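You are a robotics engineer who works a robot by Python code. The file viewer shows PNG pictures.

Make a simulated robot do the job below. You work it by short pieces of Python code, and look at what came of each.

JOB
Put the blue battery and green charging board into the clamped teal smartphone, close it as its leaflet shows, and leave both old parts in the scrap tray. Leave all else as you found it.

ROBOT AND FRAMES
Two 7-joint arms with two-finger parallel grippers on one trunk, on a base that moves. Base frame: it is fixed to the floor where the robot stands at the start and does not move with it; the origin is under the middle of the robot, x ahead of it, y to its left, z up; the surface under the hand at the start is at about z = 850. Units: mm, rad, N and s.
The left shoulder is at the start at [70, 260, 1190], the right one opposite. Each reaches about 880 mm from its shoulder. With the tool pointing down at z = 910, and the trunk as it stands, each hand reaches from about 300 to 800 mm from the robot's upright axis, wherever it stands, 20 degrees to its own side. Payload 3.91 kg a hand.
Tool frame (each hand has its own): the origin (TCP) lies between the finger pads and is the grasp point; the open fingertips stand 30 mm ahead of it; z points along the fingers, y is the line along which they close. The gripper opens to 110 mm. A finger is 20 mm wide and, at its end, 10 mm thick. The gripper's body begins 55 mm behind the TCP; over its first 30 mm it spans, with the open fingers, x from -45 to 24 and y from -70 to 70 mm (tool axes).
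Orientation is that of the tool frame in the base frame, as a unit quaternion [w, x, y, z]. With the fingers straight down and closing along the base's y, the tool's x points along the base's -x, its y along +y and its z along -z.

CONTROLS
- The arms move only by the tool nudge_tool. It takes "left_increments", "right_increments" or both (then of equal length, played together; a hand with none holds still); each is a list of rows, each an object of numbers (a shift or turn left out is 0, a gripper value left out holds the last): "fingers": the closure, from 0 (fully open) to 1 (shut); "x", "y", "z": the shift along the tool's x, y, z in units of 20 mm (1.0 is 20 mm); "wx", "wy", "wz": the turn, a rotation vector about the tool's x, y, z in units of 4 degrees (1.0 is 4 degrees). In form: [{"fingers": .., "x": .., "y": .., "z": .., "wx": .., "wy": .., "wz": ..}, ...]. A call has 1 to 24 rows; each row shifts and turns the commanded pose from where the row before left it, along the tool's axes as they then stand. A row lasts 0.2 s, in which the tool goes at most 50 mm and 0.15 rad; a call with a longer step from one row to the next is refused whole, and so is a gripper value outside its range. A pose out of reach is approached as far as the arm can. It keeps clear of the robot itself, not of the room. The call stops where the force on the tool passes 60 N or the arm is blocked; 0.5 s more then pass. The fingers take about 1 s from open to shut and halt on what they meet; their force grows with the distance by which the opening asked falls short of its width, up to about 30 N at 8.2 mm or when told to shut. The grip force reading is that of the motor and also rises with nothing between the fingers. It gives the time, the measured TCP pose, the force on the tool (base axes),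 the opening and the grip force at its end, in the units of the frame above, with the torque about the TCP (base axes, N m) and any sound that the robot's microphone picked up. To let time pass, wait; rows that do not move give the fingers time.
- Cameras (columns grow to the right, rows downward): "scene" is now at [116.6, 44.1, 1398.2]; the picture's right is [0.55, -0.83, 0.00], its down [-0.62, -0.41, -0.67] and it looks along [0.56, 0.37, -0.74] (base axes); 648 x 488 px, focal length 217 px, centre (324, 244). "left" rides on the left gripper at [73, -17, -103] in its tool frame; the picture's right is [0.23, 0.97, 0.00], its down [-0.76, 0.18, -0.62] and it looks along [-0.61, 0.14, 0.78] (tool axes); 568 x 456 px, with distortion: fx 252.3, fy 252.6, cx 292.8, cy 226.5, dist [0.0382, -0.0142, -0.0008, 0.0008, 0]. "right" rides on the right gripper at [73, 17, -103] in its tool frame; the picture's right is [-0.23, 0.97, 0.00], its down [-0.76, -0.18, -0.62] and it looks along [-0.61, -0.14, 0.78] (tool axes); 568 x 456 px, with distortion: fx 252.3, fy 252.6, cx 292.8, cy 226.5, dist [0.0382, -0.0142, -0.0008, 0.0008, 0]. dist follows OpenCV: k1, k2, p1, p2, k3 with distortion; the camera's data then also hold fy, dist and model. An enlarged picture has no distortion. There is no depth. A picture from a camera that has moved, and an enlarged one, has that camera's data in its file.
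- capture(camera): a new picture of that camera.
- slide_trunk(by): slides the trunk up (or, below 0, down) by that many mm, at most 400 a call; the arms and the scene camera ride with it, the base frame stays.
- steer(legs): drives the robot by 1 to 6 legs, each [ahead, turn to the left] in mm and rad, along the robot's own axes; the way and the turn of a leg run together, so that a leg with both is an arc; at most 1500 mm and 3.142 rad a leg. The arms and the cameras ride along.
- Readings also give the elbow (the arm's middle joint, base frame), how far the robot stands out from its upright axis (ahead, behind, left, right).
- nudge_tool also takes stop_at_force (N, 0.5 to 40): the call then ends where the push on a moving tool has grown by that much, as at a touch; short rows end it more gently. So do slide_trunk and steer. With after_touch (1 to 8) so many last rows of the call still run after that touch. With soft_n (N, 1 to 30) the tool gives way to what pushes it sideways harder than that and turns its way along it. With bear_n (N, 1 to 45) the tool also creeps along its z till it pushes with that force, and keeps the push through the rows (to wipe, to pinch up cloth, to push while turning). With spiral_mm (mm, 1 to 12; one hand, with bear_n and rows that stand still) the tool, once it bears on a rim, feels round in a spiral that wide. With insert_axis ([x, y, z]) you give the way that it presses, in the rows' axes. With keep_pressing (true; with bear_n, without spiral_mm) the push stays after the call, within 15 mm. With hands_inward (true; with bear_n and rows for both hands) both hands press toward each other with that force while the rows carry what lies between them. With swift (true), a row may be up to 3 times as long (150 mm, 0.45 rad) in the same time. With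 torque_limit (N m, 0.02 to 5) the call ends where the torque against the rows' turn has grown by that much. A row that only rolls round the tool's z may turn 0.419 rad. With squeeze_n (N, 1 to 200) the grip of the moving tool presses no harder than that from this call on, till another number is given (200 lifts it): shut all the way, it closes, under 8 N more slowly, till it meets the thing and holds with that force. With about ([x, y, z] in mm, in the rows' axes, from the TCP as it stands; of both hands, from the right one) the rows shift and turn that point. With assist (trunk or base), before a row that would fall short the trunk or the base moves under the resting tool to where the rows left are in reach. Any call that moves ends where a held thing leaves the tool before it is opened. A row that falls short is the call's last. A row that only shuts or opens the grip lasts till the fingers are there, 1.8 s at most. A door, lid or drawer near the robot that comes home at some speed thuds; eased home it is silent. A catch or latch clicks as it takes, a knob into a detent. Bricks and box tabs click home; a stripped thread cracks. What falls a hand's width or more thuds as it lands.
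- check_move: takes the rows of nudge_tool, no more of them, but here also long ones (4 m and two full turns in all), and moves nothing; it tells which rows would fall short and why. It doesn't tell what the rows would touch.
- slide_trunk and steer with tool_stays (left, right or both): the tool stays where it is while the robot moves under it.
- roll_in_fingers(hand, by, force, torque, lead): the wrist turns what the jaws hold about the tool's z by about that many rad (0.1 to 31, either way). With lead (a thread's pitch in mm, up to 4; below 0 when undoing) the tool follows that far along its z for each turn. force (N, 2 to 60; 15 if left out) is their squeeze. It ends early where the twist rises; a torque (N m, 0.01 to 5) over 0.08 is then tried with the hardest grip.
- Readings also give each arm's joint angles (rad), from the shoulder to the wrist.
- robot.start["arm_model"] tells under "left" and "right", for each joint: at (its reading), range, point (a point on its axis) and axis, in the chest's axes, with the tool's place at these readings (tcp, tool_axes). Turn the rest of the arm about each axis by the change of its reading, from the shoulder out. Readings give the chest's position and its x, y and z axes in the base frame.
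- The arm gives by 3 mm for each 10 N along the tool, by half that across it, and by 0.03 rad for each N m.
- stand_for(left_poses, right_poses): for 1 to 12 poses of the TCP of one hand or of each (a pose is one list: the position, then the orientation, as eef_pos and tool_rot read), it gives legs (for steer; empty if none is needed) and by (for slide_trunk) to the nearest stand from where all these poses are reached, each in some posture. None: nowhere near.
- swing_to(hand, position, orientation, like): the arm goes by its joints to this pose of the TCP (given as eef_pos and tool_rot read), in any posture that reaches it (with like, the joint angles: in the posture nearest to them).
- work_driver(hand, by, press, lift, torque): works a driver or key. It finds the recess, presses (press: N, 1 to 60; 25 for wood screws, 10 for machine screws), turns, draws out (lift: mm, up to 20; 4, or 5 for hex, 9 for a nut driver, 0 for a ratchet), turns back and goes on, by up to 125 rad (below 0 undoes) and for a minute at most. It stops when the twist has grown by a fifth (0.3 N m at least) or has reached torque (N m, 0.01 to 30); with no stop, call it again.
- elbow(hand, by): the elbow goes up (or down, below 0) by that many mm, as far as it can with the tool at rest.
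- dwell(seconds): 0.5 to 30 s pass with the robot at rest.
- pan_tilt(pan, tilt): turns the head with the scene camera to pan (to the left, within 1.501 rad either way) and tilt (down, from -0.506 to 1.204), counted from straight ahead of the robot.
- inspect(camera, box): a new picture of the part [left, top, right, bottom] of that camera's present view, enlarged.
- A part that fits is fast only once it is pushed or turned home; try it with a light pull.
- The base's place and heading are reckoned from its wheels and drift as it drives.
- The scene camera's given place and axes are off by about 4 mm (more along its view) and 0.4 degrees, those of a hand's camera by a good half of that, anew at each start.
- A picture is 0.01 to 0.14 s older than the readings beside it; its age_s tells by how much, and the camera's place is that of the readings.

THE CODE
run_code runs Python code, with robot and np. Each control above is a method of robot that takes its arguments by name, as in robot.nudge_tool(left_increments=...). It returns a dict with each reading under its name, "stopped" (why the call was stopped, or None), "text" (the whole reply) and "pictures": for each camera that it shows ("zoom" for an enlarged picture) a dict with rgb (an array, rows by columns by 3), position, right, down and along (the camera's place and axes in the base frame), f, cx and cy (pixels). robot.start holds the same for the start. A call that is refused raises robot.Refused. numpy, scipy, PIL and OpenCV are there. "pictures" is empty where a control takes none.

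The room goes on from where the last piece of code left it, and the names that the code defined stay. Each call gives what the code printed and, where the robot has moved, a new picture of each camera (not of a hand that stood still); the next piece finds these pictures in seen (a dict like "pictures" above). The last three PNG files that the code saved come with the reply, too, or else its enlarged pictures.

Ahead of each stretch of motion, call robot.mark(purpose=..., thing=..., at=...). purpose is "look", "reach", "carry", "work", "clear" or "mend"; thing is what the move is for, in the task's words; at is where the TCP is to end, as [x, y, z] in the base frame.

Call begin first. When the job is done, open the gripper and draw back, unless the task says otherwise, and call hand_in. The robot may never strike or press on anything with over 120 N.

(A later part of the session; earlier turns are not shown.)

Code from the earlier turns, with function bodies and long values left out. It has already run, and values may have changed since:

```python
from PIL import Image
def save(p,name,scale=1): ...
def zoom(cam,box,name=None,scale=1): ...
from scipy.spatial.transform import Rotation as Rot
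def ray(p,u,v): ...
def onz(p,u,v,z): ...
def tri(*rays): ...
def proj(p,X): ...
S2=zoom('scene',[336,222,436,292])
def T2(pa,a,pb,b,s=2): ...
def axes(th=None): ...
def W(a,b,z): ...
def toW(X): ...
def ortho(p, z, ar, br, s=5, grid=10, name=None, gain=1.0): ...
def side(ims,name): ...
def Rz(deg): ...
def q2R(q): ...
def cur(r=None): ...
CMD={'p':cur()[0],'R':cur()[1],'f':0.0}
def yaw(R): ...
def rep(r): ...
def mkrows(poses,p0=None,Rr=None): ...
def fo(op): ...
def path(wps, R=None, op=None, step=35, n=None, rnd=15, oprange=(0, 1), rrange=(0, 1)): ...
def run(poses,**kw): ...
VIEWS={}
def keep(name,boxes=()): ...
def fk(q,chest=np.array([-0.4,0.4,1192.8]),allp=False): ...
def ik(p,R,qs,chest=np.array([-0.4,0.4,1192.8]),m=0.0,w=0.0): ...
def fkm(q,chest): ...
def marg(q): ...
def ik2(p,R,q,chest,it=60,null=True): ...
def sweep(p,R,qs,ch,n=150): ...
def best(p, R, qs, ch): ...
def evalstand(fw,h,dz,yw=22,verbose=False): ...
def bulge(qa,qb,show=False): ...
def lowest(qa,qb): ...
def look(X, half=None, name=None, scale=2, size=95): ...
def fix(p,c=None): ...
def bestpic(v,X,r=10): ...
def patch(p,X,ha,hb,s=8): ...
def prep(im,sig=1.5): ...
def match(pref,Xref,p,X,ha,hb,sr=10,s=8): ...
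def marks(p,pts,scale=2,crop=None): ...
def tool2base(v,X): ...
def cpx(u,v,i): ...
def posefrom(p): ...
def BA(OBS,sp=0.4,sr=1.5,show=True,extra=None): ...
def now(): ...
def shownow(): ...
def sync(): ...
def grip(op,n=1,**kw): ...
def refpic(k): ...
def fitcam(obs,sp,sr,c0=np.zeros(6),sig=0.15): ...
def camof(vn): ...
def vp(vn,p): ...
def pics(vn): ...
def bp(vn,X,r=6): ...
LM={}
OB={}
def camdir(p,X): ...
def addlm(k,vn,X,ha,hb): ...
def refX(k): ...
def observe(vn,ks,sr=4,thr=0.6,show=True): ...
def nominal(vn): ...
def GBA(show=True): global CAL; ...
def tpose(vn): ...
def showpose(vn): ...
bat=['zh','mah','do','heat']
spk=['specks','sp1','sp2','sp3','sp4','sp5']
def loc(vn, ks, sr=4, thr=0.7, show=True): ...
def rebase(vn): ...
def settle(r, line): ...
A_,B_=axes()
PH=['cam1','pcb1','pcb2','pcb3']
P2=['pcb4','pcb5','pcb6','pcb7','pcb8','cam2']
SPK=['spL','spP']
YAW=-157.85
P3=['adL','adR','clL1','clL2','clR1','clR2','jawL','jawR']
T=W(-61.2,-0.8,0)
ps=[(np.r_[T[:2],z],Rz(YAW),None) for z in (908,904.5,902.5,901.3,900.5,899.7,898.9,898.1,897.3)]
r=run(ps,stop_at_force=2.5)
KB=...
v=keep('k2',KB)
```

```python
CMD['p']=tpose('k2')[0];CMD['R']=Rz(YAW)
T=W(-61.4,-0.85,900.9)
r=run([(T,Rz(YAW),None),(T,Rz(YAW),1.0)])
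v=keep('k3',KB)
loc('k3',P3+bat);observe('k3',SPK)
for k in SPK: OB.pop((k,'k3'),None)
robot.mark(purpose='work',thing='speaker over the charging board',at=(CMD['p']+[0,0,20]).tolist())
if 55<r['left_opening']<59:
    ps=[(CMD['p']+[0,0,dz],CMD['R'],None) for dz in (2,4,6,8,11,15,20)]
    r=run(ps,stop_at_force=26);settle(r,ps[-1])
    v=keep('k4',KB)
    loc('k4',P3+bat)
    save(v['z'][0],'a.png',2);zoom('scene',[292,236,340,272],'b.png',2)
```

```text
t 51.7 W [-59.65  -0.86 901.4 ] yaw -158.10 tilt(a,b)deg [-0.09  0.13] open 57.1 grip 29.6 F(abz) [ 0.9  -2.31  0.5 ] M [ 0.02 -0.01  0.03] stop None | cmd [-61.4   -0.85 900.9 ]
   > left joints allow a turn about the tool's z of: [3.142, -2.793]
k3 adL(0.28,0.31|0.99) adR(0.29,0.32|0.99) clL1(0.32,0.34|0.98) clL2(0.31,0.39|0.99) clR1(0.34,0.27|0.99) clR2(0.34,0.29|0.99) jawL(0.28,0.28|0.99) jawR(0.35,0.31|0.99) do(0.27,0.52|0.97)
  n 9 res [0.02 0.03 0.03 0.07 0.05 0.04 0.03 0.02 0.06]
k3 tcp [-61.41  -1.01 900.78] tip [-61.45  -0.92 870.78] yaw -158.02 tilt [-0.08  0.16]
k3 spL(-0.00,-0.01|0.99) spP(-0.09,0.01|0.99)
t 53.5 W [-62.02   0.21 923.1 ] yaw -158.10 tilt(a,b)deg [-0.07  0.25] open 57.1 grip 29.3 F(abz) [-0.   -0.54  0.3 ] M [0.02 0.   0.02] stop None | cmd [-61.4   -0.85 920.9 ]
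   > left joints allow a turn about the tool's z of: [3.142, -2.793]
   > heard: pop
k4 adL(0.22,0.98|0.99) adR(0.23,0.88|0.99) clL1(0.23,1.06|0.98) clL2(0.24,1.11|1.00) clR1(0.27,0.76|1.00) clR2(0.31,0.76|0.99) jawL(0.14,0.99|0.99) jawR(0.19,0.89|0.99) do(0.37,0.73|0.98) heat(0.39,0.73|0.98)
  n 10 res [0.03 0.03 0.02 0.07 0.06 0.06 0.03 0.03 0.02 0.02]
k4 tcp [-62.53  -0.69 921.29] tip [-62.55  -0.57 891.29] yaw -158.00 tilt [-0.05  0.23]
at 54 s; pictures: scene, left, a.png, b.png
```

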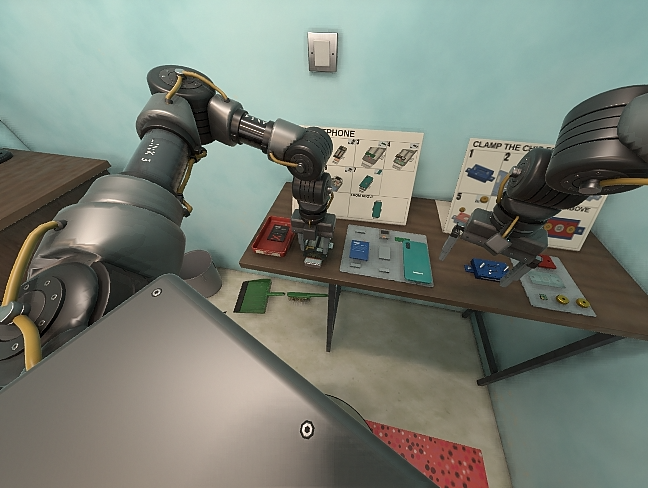

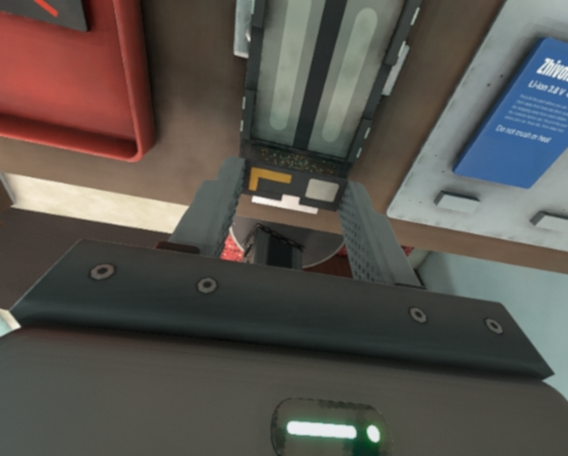

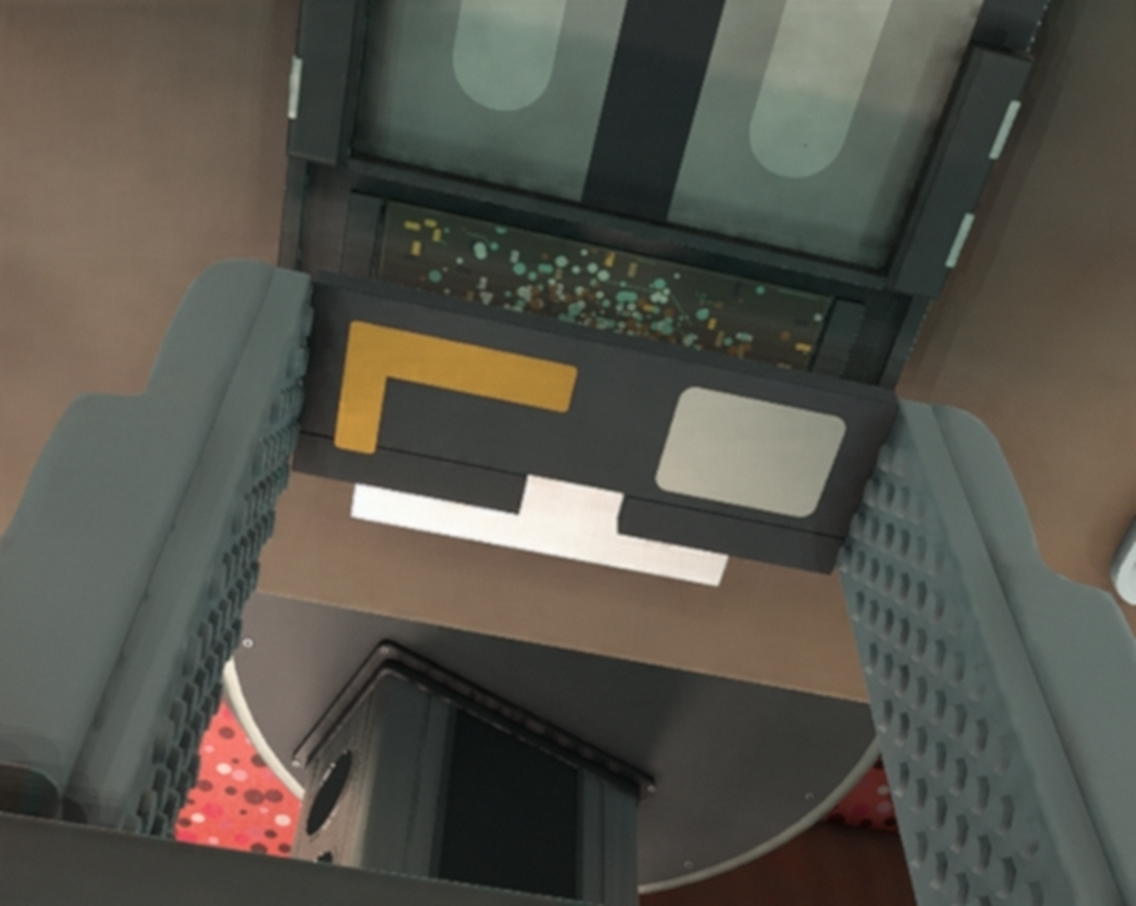

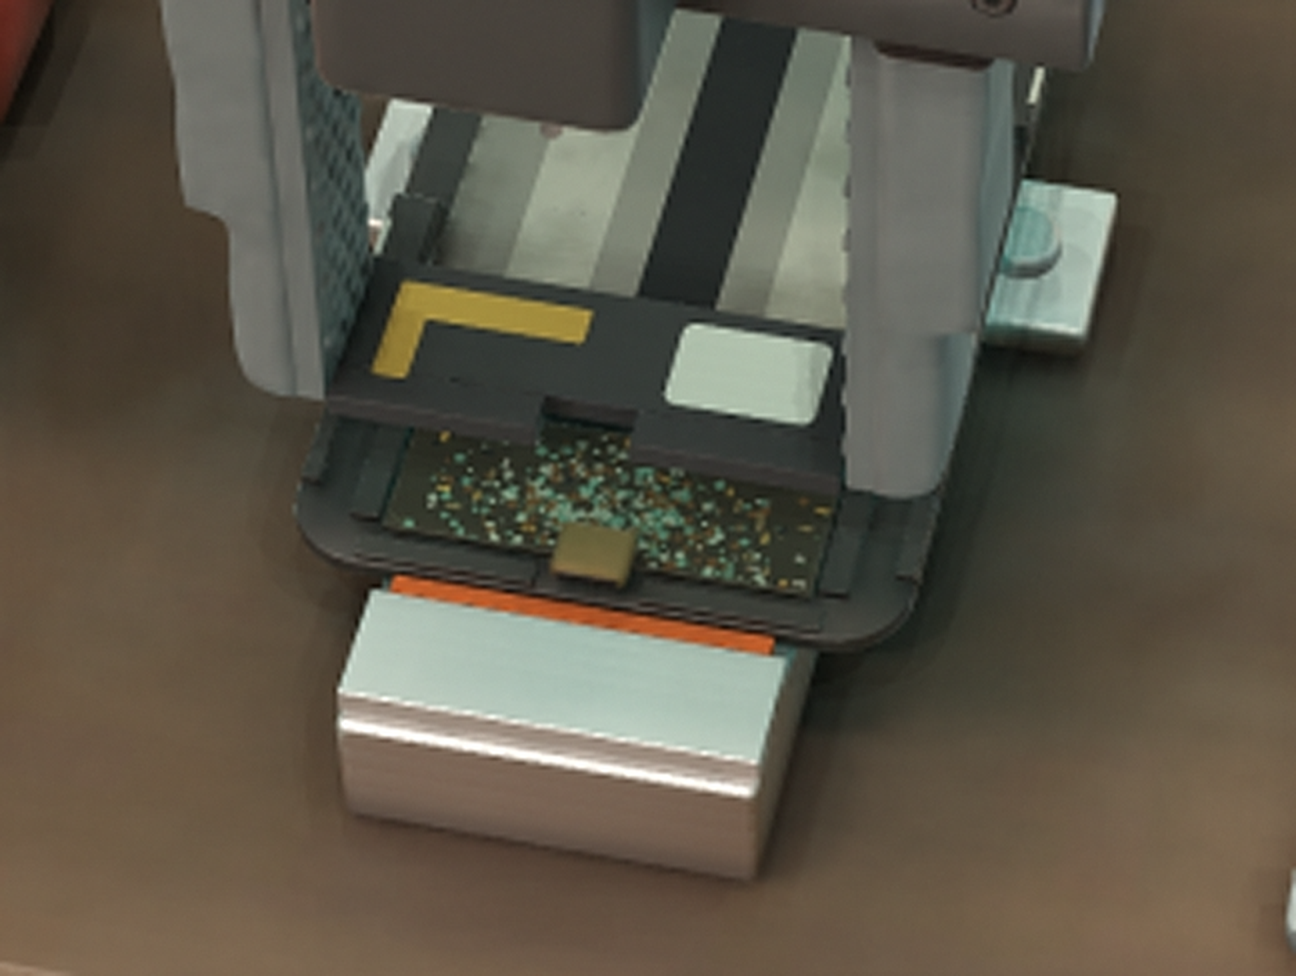

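```python
VIEWS['k4']['z']+=[zoom('left',[410,160,505,236])]
side([ortho(vp('k4',VIEWS['k4']['z'][-1]),859.6,(-95,-40),(-165,-90),s=8,grid=5),ortho(vp('S0',S2),859.6,(-95,-40),(-165,-90),s=8,grid=5)],'a.png')
```

```text
at 54 s; pictures: a.png
```

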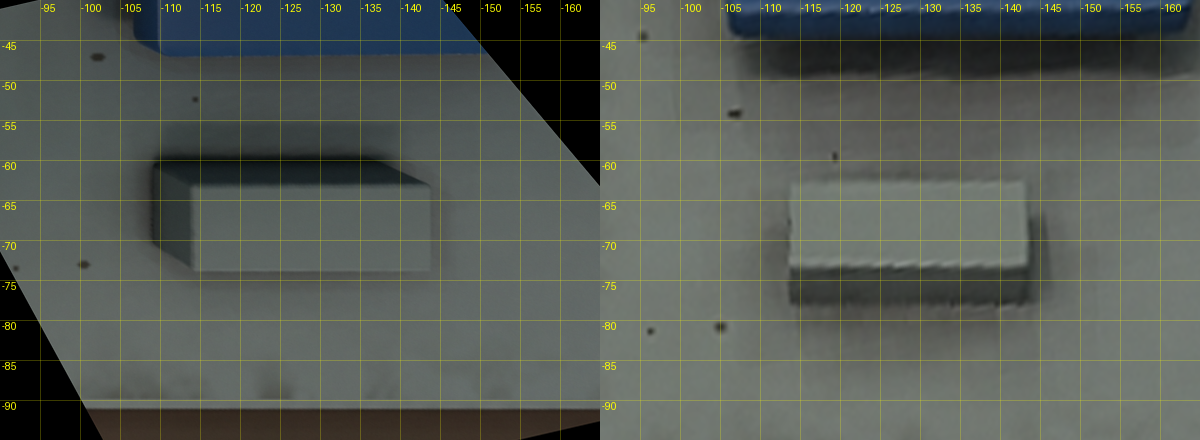

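```python
def drop(vn,a,b,z0,z1):
    p=vp(vn,VIEWS[vn]['full']);o=p['position'];X=W(a,b,z0);return o+(X-o)*(z1-o[2])/(z0-o[2])
for k,(a,b) in dict(sp6=(-47.1,-102.1),sp7=(-52.4,-114.3),sp8=(-73,-100.4)).items(): addlm(k,'k4',drop('k4',a,b,859.6,853.1),2.5,2.5)
observe('S0',['sp6','sp7','sp8'],sr=2);observe('k1',['sp6','sp7','sp8'],sr=2);observe('h1',['sp6','sp7','sp8'],sr=2)
spk+=['sp6','sp7','sp8']
CMD['p']=tpose('k4')[0];CMD['R']=Rz(YAW)
T=W(-68.3,-128.6,896)
robot.mark(purpose='carry',thing='speaker over the charging board',at=W(-68.3,-128.6,889.3).tolist())
ps=path([W(-68,-120,920),T],step=42,rnd=16)
print(robot.check_move(left_increments=mkrows(ps))['text'])
r=run(ps)
MB=[[190,110,390,270],[230,20,390,148],[225,140,320,216],[280,150,375,226],[200,100,295,176],[320,100,415,176]]
v=keep('k5',MB)
loc('k5',bat+spk)
VIEWS['S4']=dict(full=zoom('scene',[295,218,343,254]),cam='S');VIEWS['S4']['z']=[VIEWS['S4']['full'],zoom('scene',[294,244,330,271],'b.png',2)]
zoom('scene',[335,240,383,276],'a.png',2)
```

```text
S0 sp6(0.28,0.14|0.97) sp7(0.32,0.22|0.70) sp8(0.18,0.20|0.98)
k1 sp6(-0.01,-0.06|0.99) sp7(-0.03,-0.10|0.93) sp8(-0.07,-0.17|0.80)
h1 sp6(0.09,0.08|0.98) sp7(0.09,0.06|0.96)
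every row is in reach
t 55.0 W [ -67.68 -126.69  894.9 ] yaw -158.10 tilt(a,b)deg [-0.2   0.16] open 57.1 grip 29.7 F(abz) [-0.2  0.3  0. ] M [-0.03 -0.04 -0.01] stop None | cmd [ -68.3 -128.6  896. ]
   > left joints allow a turn about the tool's z of: [3.316, -2.793]
k5 do(0.53,-0.20|0.95) heat(0.56,-0.02|0.95) sp6(0.40,0.17|0.58 X) sp7(0.83,-0.11|0.85) sp8(3.35,-1.47|0.47 X)
  n 3 res [0.04 0.01 0.04]
k5 tcp [ -68.44 -127.31  893.16] tip [ -68.48 -127.2   863.16] yaw -157.91 tilt [-0.07  0.19]
at 55 s; pictures: scene, left, b.png, a.png
```

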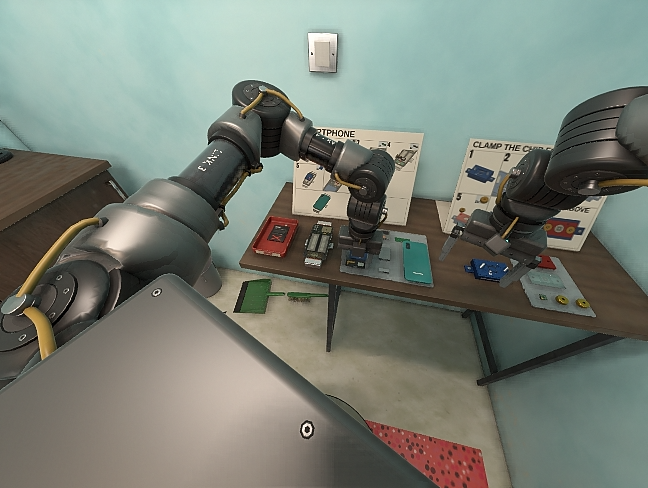

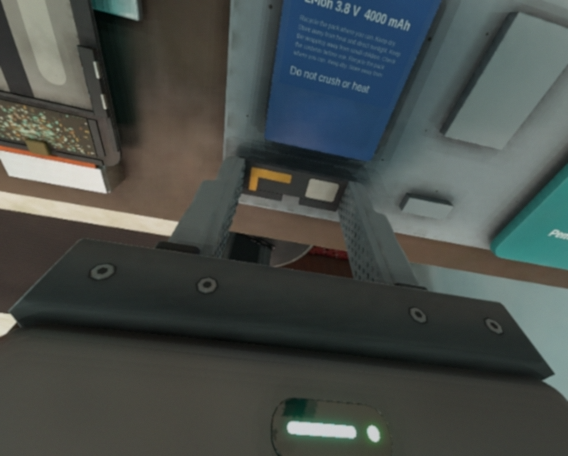

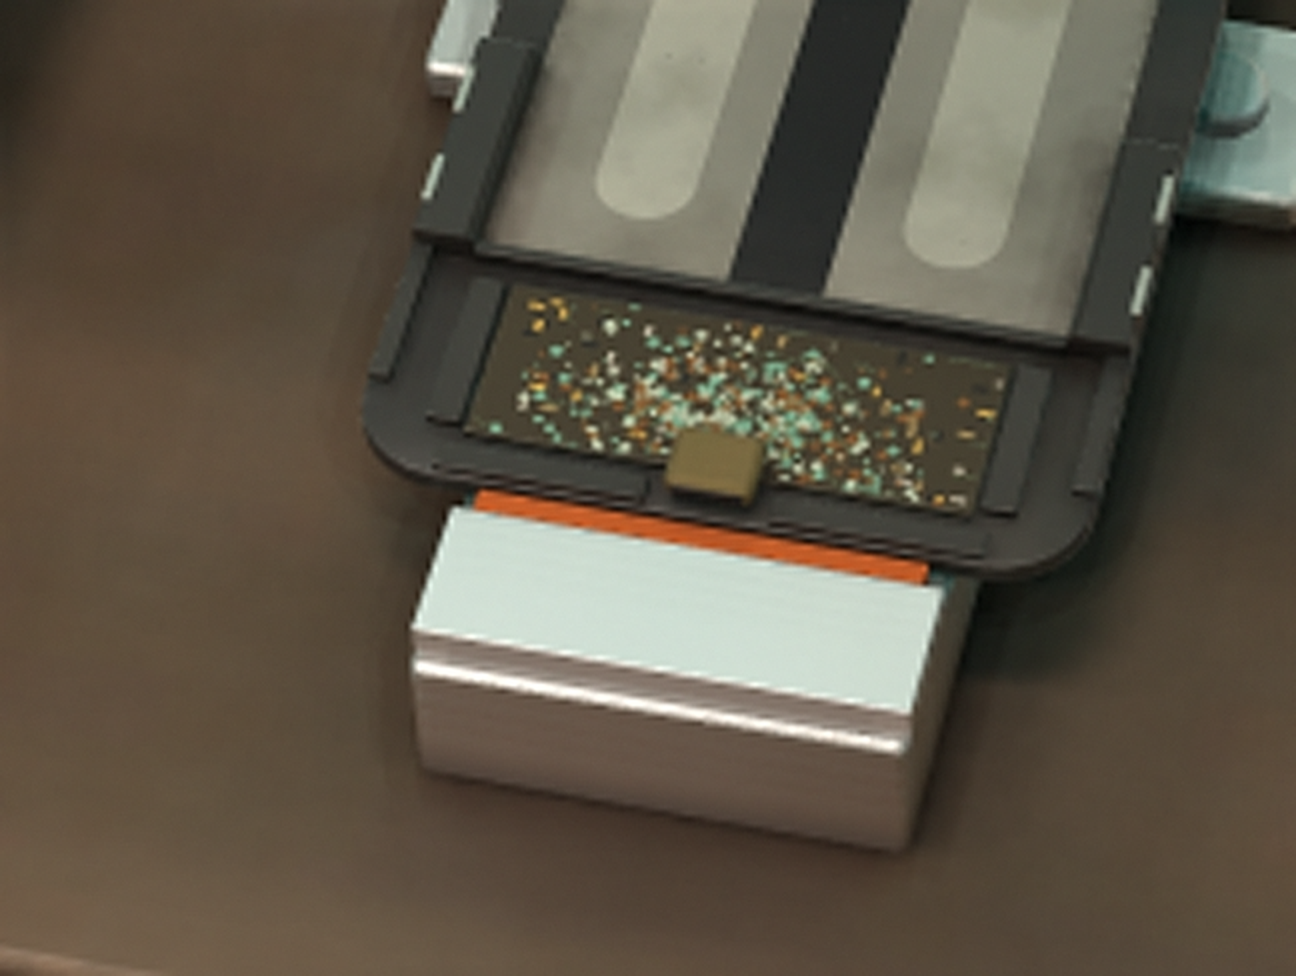

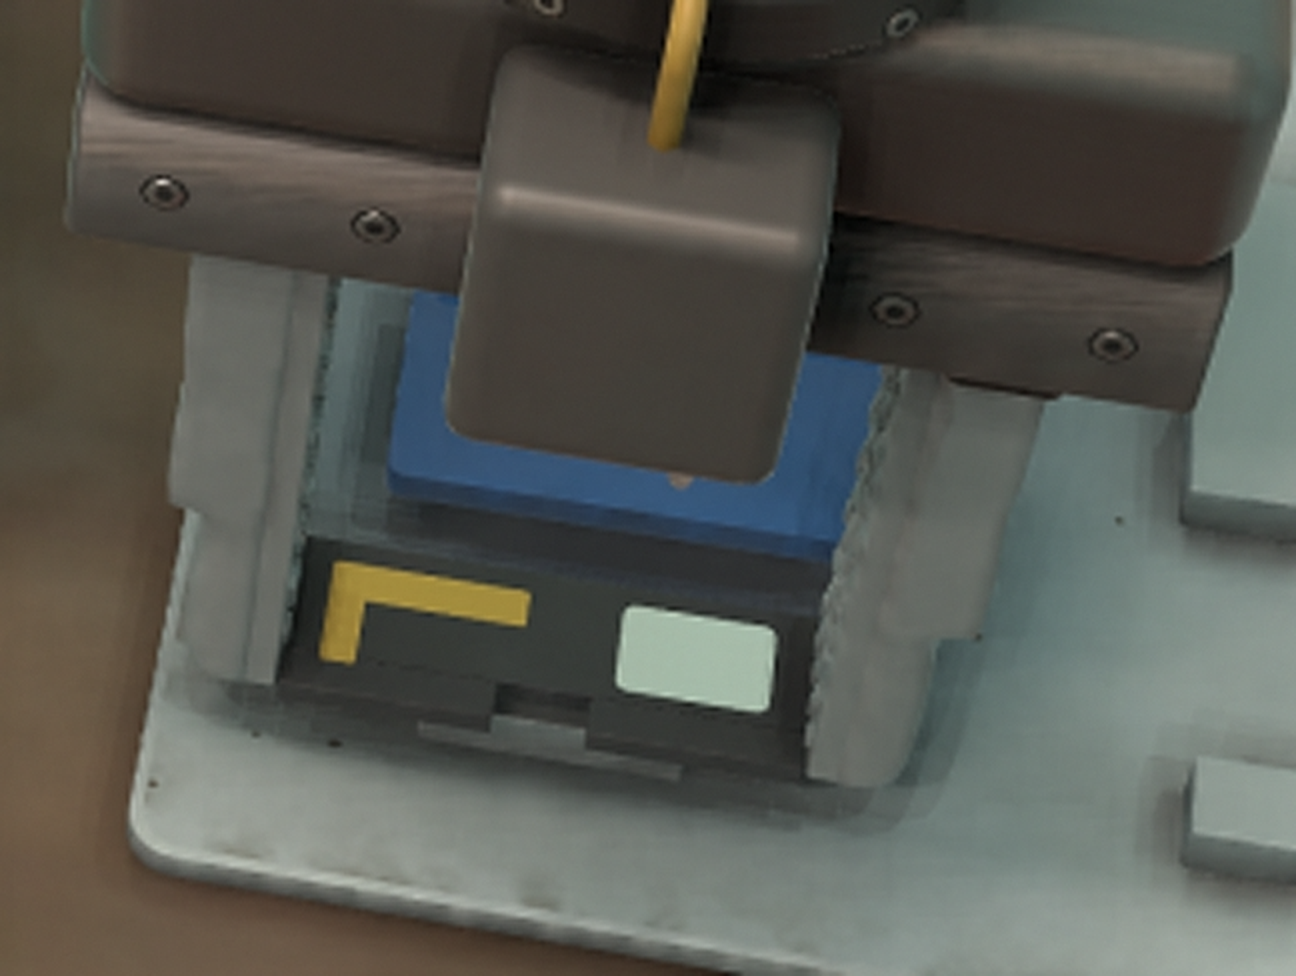

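```python
VIEWS['k5']['z']+=[zoom('left',[0,80,130,190])]
CMD['p']=tpose('k5')[0];CMD['R']=Rz(YAW)
T=W(-68.3,-128.3,0)
ps=[(np.r_[T[:2],z],Rz(YAW),None) for z in (891.5,890.3,889.5,888.7,887.9,887.1,886.3)]
r=run(ps,stop_at_force=2.5);settle(r,ps[-1])
v=keep('k6',MB);loc('k6',bat+['sp6','sp7'])
if r['stopped']:
    CMD['p']=tpose('k6')[0]
    robot.mark(purpose='clear',thing='speaker over the charging board',at=W(-68.3,-128.3,915).tolist())
    r=grip(66)
    v=keep('k7',MB);loc('k7',bat+['sp6','sp7'])
    side([Image.fromarray(VIEWS[k]['z'][0]['rgb']) for k in('k6','k7')],'c.png')
    T=W(-61.2,-0.8,914)
    robot.mark(purpose='reach',thing='old charging board',at=W(-61.2,-0.8,901).tolist())
    ps=path([W(-68.3,-128.3,919),W(-62,-14,920),T],Rz(YAW),op=55,step=42,rnd=14,oprange=(0.4,1))
    r=run(ps)
    v=keep('o1',KB);loc('o1',P3+bat)
    side([ortho(vp('o1',v['z'][0]),871.3,(-85,-35),(-42,42),s=16,grid=5,gain=1.6)],'a.png')
    side([ortho(vp('S4',VIEWS['S4']['z'][1]),871.3,(-85,-35),(-42,42),s=16,grid=5,gain=1.6)],'b.png')
```

```text
t 57.0 W [ -66.92 -127.75  890.9 ] yaw -158.10 tilt(a,b)deg [-0.07  0.25] open 57.1 grip 30.0 F(abz) [-0.   -0.54 -0.5 ] M [-0.01  0.01  0.01] stop stopped in row 7 (left hand): the force on the tool changed by as much as was asked; the commanded pose now lies on the row's line, as far along as the tool got | cmd [ -66.92 -127.75  890.9 ]
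   > left joints allow a turn about the tool's z of: [3.316, -2.793]
   > stopped in row 7 (left hand): the force on the tool changed by as much as was asked; the commanded pose now lies on the row's line, as far along as the tool got
k6 do(0.21,0.05|0.95) heat(0.21,-0.02|0.95) sp6(-0.89,-2.16|0.55 X) sp7(0.09,0.21|0.91)
  n 3 res [0.04 0.03 0.06]
k6 tcp [ -67.69 -129.2   890.17] tip [ -67.71 -129.05  860.17] yaw -157.98 tilt [-0.05  0.28]
t 57.5 W [ -66.7  -127.73  890.6 ] yaw -158.10 tilt(a,b)deg [-0.07  0.25] open 66.2 grip 0.0 F(abz) [0.15 0.37 0.6 ] M [0.02 0.01 0.02] stop None | cmd [ -67.69 -129.2   890.17]
   > left joints allow a turn about the tool's z of: [3.316, -2.793]
k7 do(0.21,0.13|0.96) heat(0.21,0.07|0.95) sp6(-0.49,1.28|0.57 X) sp7(0.08,0.28|0.90)
  n 3 res [0.04 0.03 0.06]
k7 tcp [ -67.45 -129.16  889.91] tip [ -67.48 -129.01  859.91] yaw -157.99 tilt [-0.07  0.28]
t 59.0 W [-58.99   0.49 916.5 ] yaw -157.99 tilt(a,b)deg [ 0.22 -0.04] open 55.1 grip 0.1 F(abz) [-0.36 -0.61  0.  ] M [-0.    0.02  0.  ] stop None | cmd [-61.2  -0.8 914. ]
   > left joints allow a turn about the tool's z of: [3.142, -2.793]
o1 adL(0.17,0.21|0.99) adR(0.15,0.27|0.99) clL1(0.19,0.18|0.97) clL2(0.15,0.23|0.99) clR1(0.15,0.27|1.00) clR2(0.14,0.25|1.00) jawL(0.40,0.21|1.00) jawR(0.36,0.37|0.99) do(0.02,0.50|0.98) heat(0.01,0.57|0.97)
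  n 10 res [0.01 0.01 0.02 0.07 0.04 0.05 0.05 0.03 0.02 0.01]
o1 tcp [-60.37  -0.32 915.04] tip [-60.26  -0.35 885.05] yaw -158.00 tilt [ 0.2  -0.05]
at 59 s; pictures: scene, left, c.png, a.png, b.png
```

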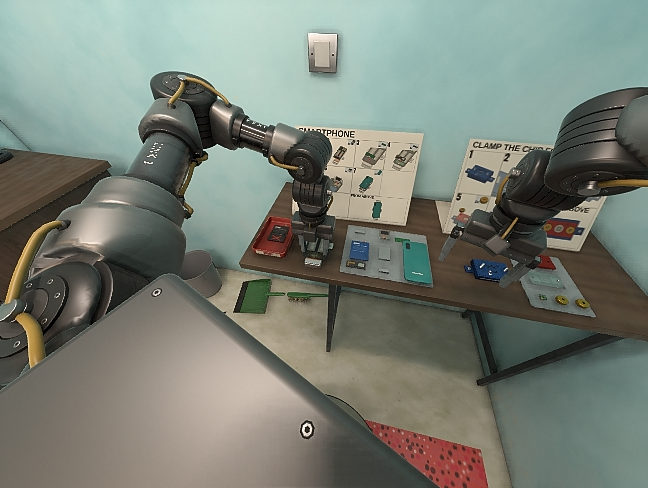

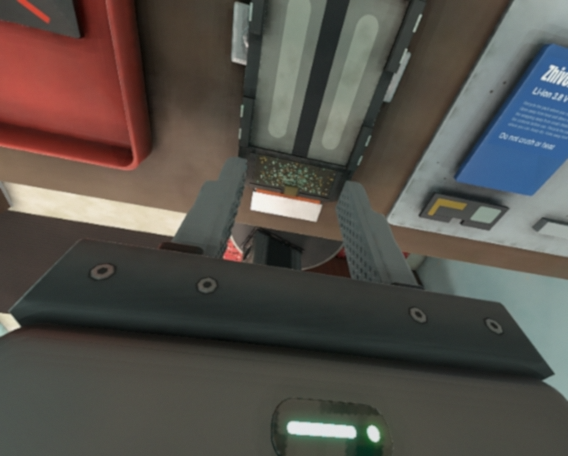

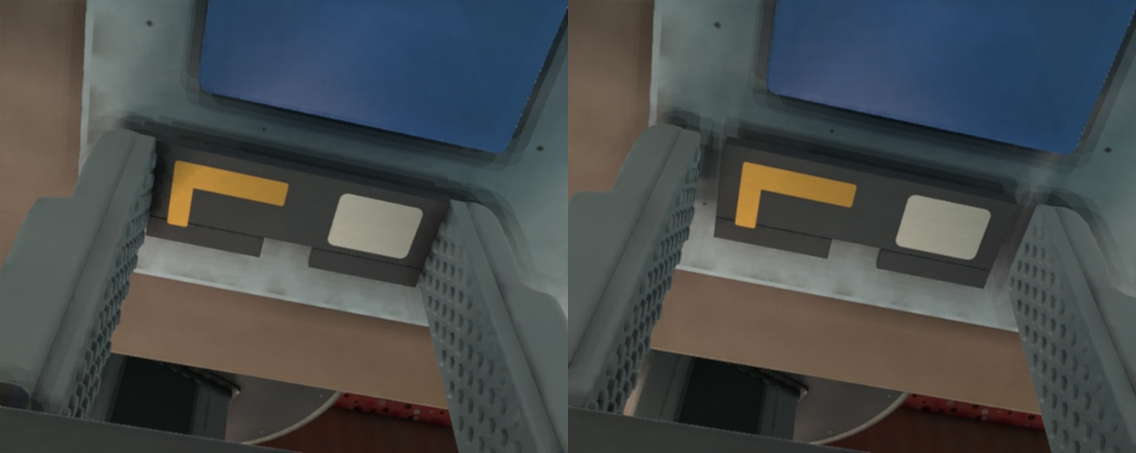

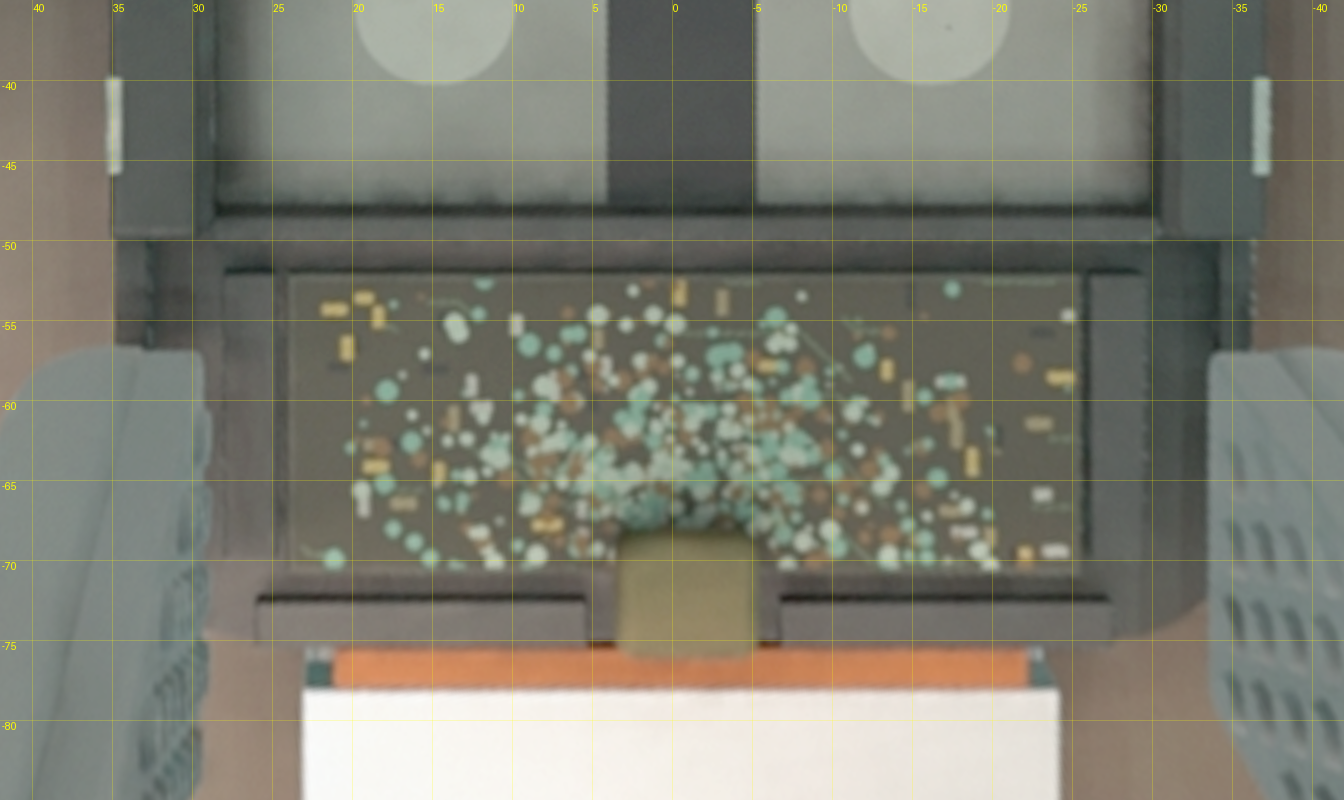

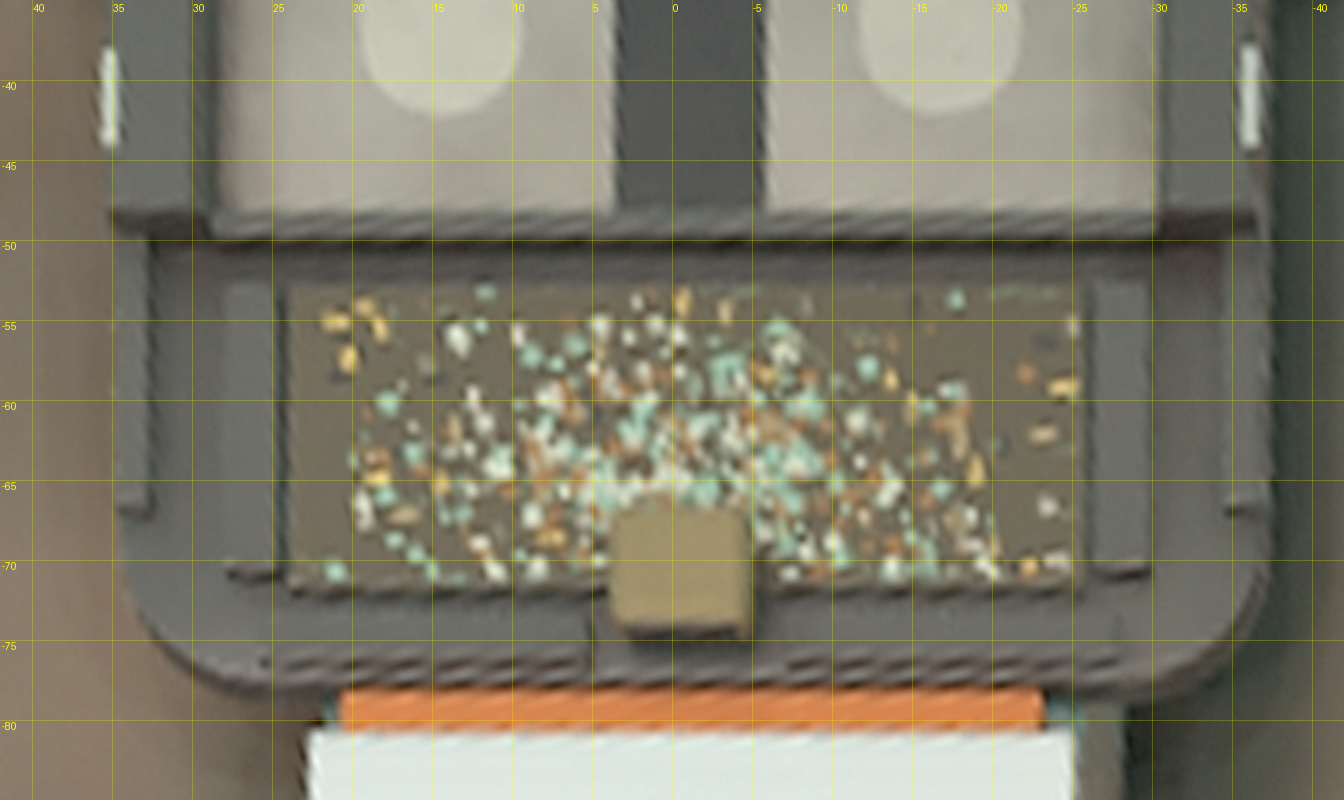

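```python
z1=zoom('left',[240,140,300,188]);z2=zoom('left',[295,150,355,198]);z3=zoom('left',[260,165,320,213])
VIEWS['o1']['z']+=[z1,z2,z3]
def br(p,g=0.55,s=2): return Image.fromarray((255*(p['rgb']/255.)**g).astype(np.uint8)).resize((p['rgb'].shape[1]*s,p['rgb'].shape[0]*s),Image.BICUBIC)
br(z1).save('a.png');br(z2).save('b.png')
ortho(vp('k5',VIEWS['k5']['z'][-1]),870.8,(-85,-35),(-42,42),s=16,grid=5,gain=1.8,name='c.png')
```

```text
at 59 s; pictures: a.png, b.png, c.png
```

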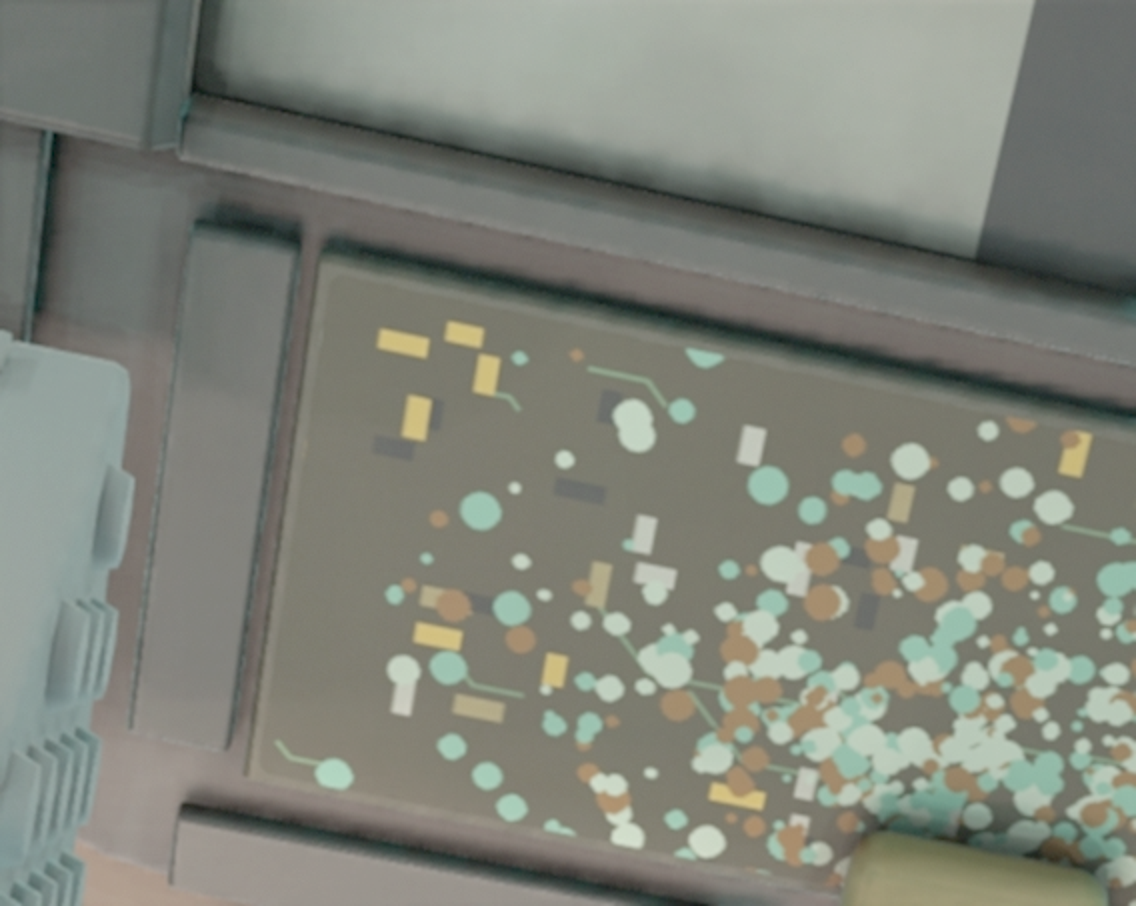

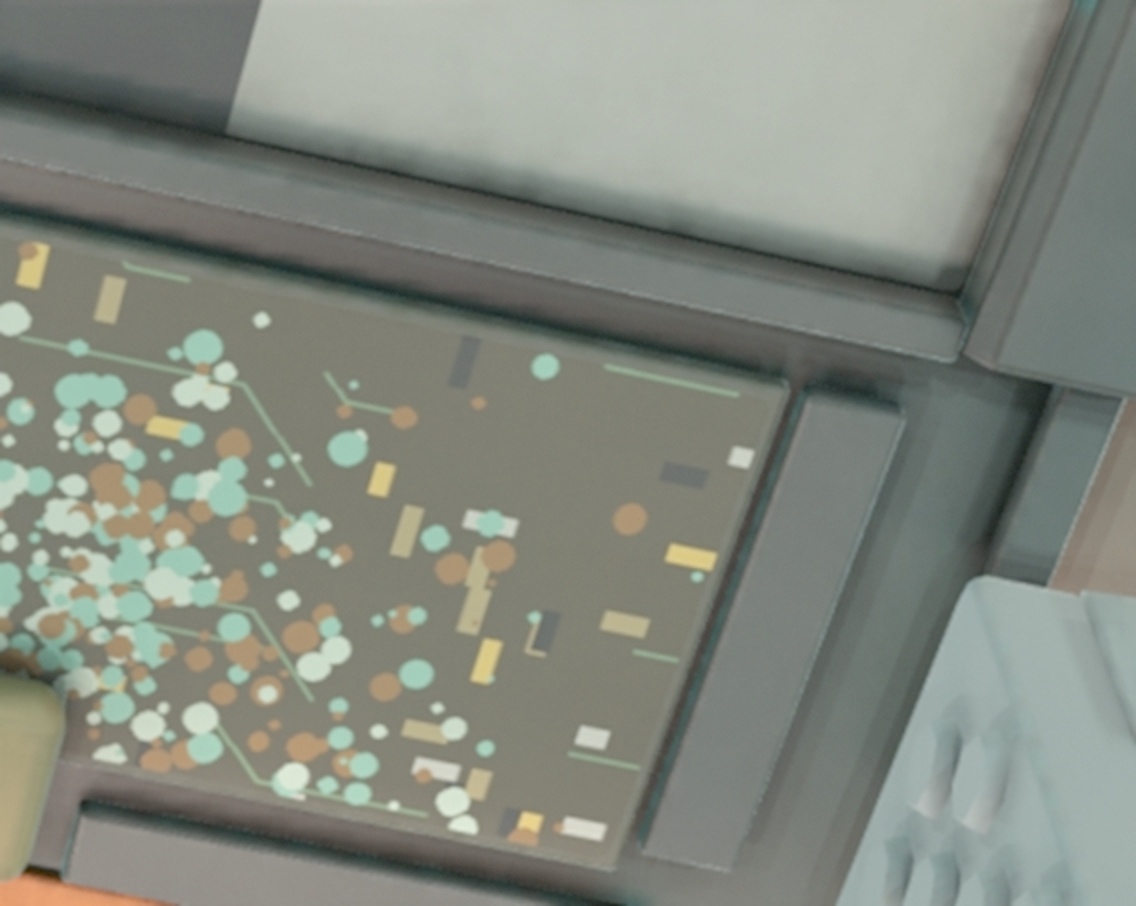

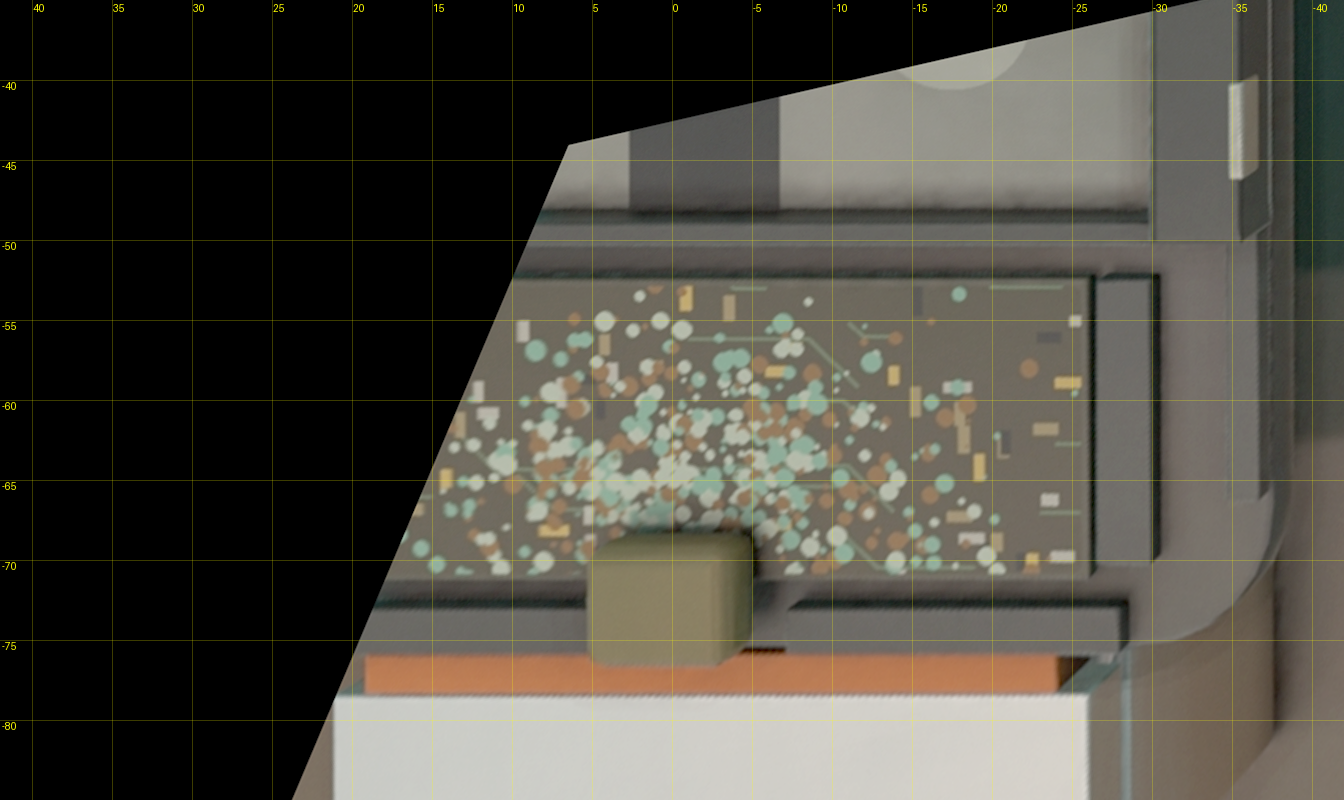

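```python
for k,(a,b,z,ha,hb) in dict(obL=(-56,19.5,870.8,3.2,3.5),obR=(-60,-22,870.8,7,3),obL2=(-66,18,870.8,3.5,4),obM=(-56,0,870.8,3,5)).items(): addlm(k,'o1',W(a,b,z),ha,hb)
OBD=['obL','obR','obL2','obM']
observe('S4',PH+P2+P3+OBD,sr=3,thr=0.7);observe('k4',['obL','obM'],sr=2,thr=0.8);observe('k5',['obR','obM','clR1','clR2','jawR','jawL'],sr=2,thr=0.75)
GBA(OBD+['adL']);showpose('o1')
CMD['p']=tpose('o1')[0];CMD['R']=Rz(YAW)
T=W(-68,-0.85,0)
ps=[(W(-63,-0.6,912),Rz(YAW),fo(40)),(W(-66.5,-0.8,909),Rz(YAW),fo(26)),(W(-68,-0.85,906.5),Rz(YAW),fo(16))]+[(np.r_[T[:2],z],Rz(YAW),None) for z in (905,903.5,902.3,901.3,900.5,899.7,898.9,898.1)]
r=run(ps,stop_at_force=2.5);settle(r,ps[-1])
OBX=KB+[[230,140,325,216]]
v=keep('o2',KB)
loc('o2',P3+['obL','obR']+bat)
save(v['z'][0],'a.png',2);zoom('scene',[294,240,334,270],'b.png',2)
```

```text
S4 cam1(0.06,-0.03|0.90) pcb1(-0.03,-0.06|0.84) pcb2(0.05,0.02|0.82) pcb3(-0.60,-0.26|0.35 X) pcb4(0.08,0.05|0.83) pcb5(-0.01,-0.06|0.89) pcb6(0.05,-0.07|0.90) pcb7(-0.03,-0.06|0.92) pcb8(-0.01,-0.02|0.88) cam2(0.00,-0.02|0.91) adL(-0.10,-0.04|0.98) adR(-0.05,-0.06|0.97) clL1(0.03,-0.03|0.95) clL2(-0.35,0.04|0.73) clR1(-0.05,-0.18|0.95) clR2(-0.08,-0.20|0.92) jawL(-0.02,0.07|0.94) jawR(0.01,-0.04|0.95) obL(-0.07,0.00|0.93) obR(-0.01,-0.06|0.94) obL2(-0.07,0.01|0.96) obM(-0.02,-0.01|0.95)
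k4 obL(-0.03,0.02|0.98) obM(-0.02,0.02|0.99)
k5 obR(-0.08,-0.31|0.98) obM(-0.13,-0.36|1.00) clR1(-0.14,-0.33|0.96) clR2(-0.18,-0.36|0.91) jawR(-0.10,-0.38|0.90) jawL(-0.08,-0.30|0.99)
cal [-0.1   0.17  3.7  -1.69 -2.76  4.83] [ 9.67  0.92 29.73] rms 0.034 worst [(('jawL', 'S3'), np.float64(0.16)), (('jawL', 'S4'), np.float64(0.12)), (('clL2', 'b1'), np.float64(0.12)), (('sp5', 'S0'), np.float64(0.11))]
   adL [-38.15  14.91 869.76] sdz 0.67 n 7
   obL [-55.99  19.59 870.73] sdz 0.69 n 3
   obR [-59.95 -21.93 870.72] sdz 0.66 n 3
   obL2 [-65.98  18.08 870.72] sdz 0.68 n 2
   obM [-55.98   0.08 870.7 ] sdz 0.66 n 4
o1 tcp [-60.29  -0.26 915.09] tip [-60.17  -0.27 885.09] yaw -158.00 tilt [ 0.23 -0.02]
t 61.6 W [-66.26   0.41 901.2 ] yaw -157.99 tilt(a,b)deg [0.25 0.07] open 15.5 grip 0.6 F(abz) [-0.3   0.34  0.8 ] M [ 0.01  0.04 -0.04] stop stopped in row 10 (left hand): the force on the tool changed by as much as was asked; the commanded pose now lies on the row's line, as far along as the tool got | cmd [-66.26   0.41 901.2 ]
   > left joints allow a turn about the tool's z of: [3.142, -2.793]
   > stopped in row 10 (left hand): the force on the tool changed by as much as was asked; the commanded pose now lies on the row's line, as far along as the tool got
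o2 adL(0.02,0.80|0.98) adR(0.02,0.91|0.98) clL1(-0.05,0.70|0.96) clL2(-0.06,0.71|0.98) clR1(0.03,1.00|1.00) clR2(-0.01,0.98|0.99) jawL(-0.90,-3.86|0.36 X) jawR(0.39,3.49|0.42 X) obL(0.05,0.77|0.89) obR(0.12,0.73|0.37 X) do(-0.09,1.37|0.97)
  n 8 res [0.03 0.02 0.04 0.01 0.01 0.02 0.01 0.01]
o2 tcp [-67.75  -1.16 900.58] tip [-67.61  -1.15 870.58] yaw -157.93 tilt [0.27 0.02]
at 62 s; pictures: scene, left, a.png, b.png
```

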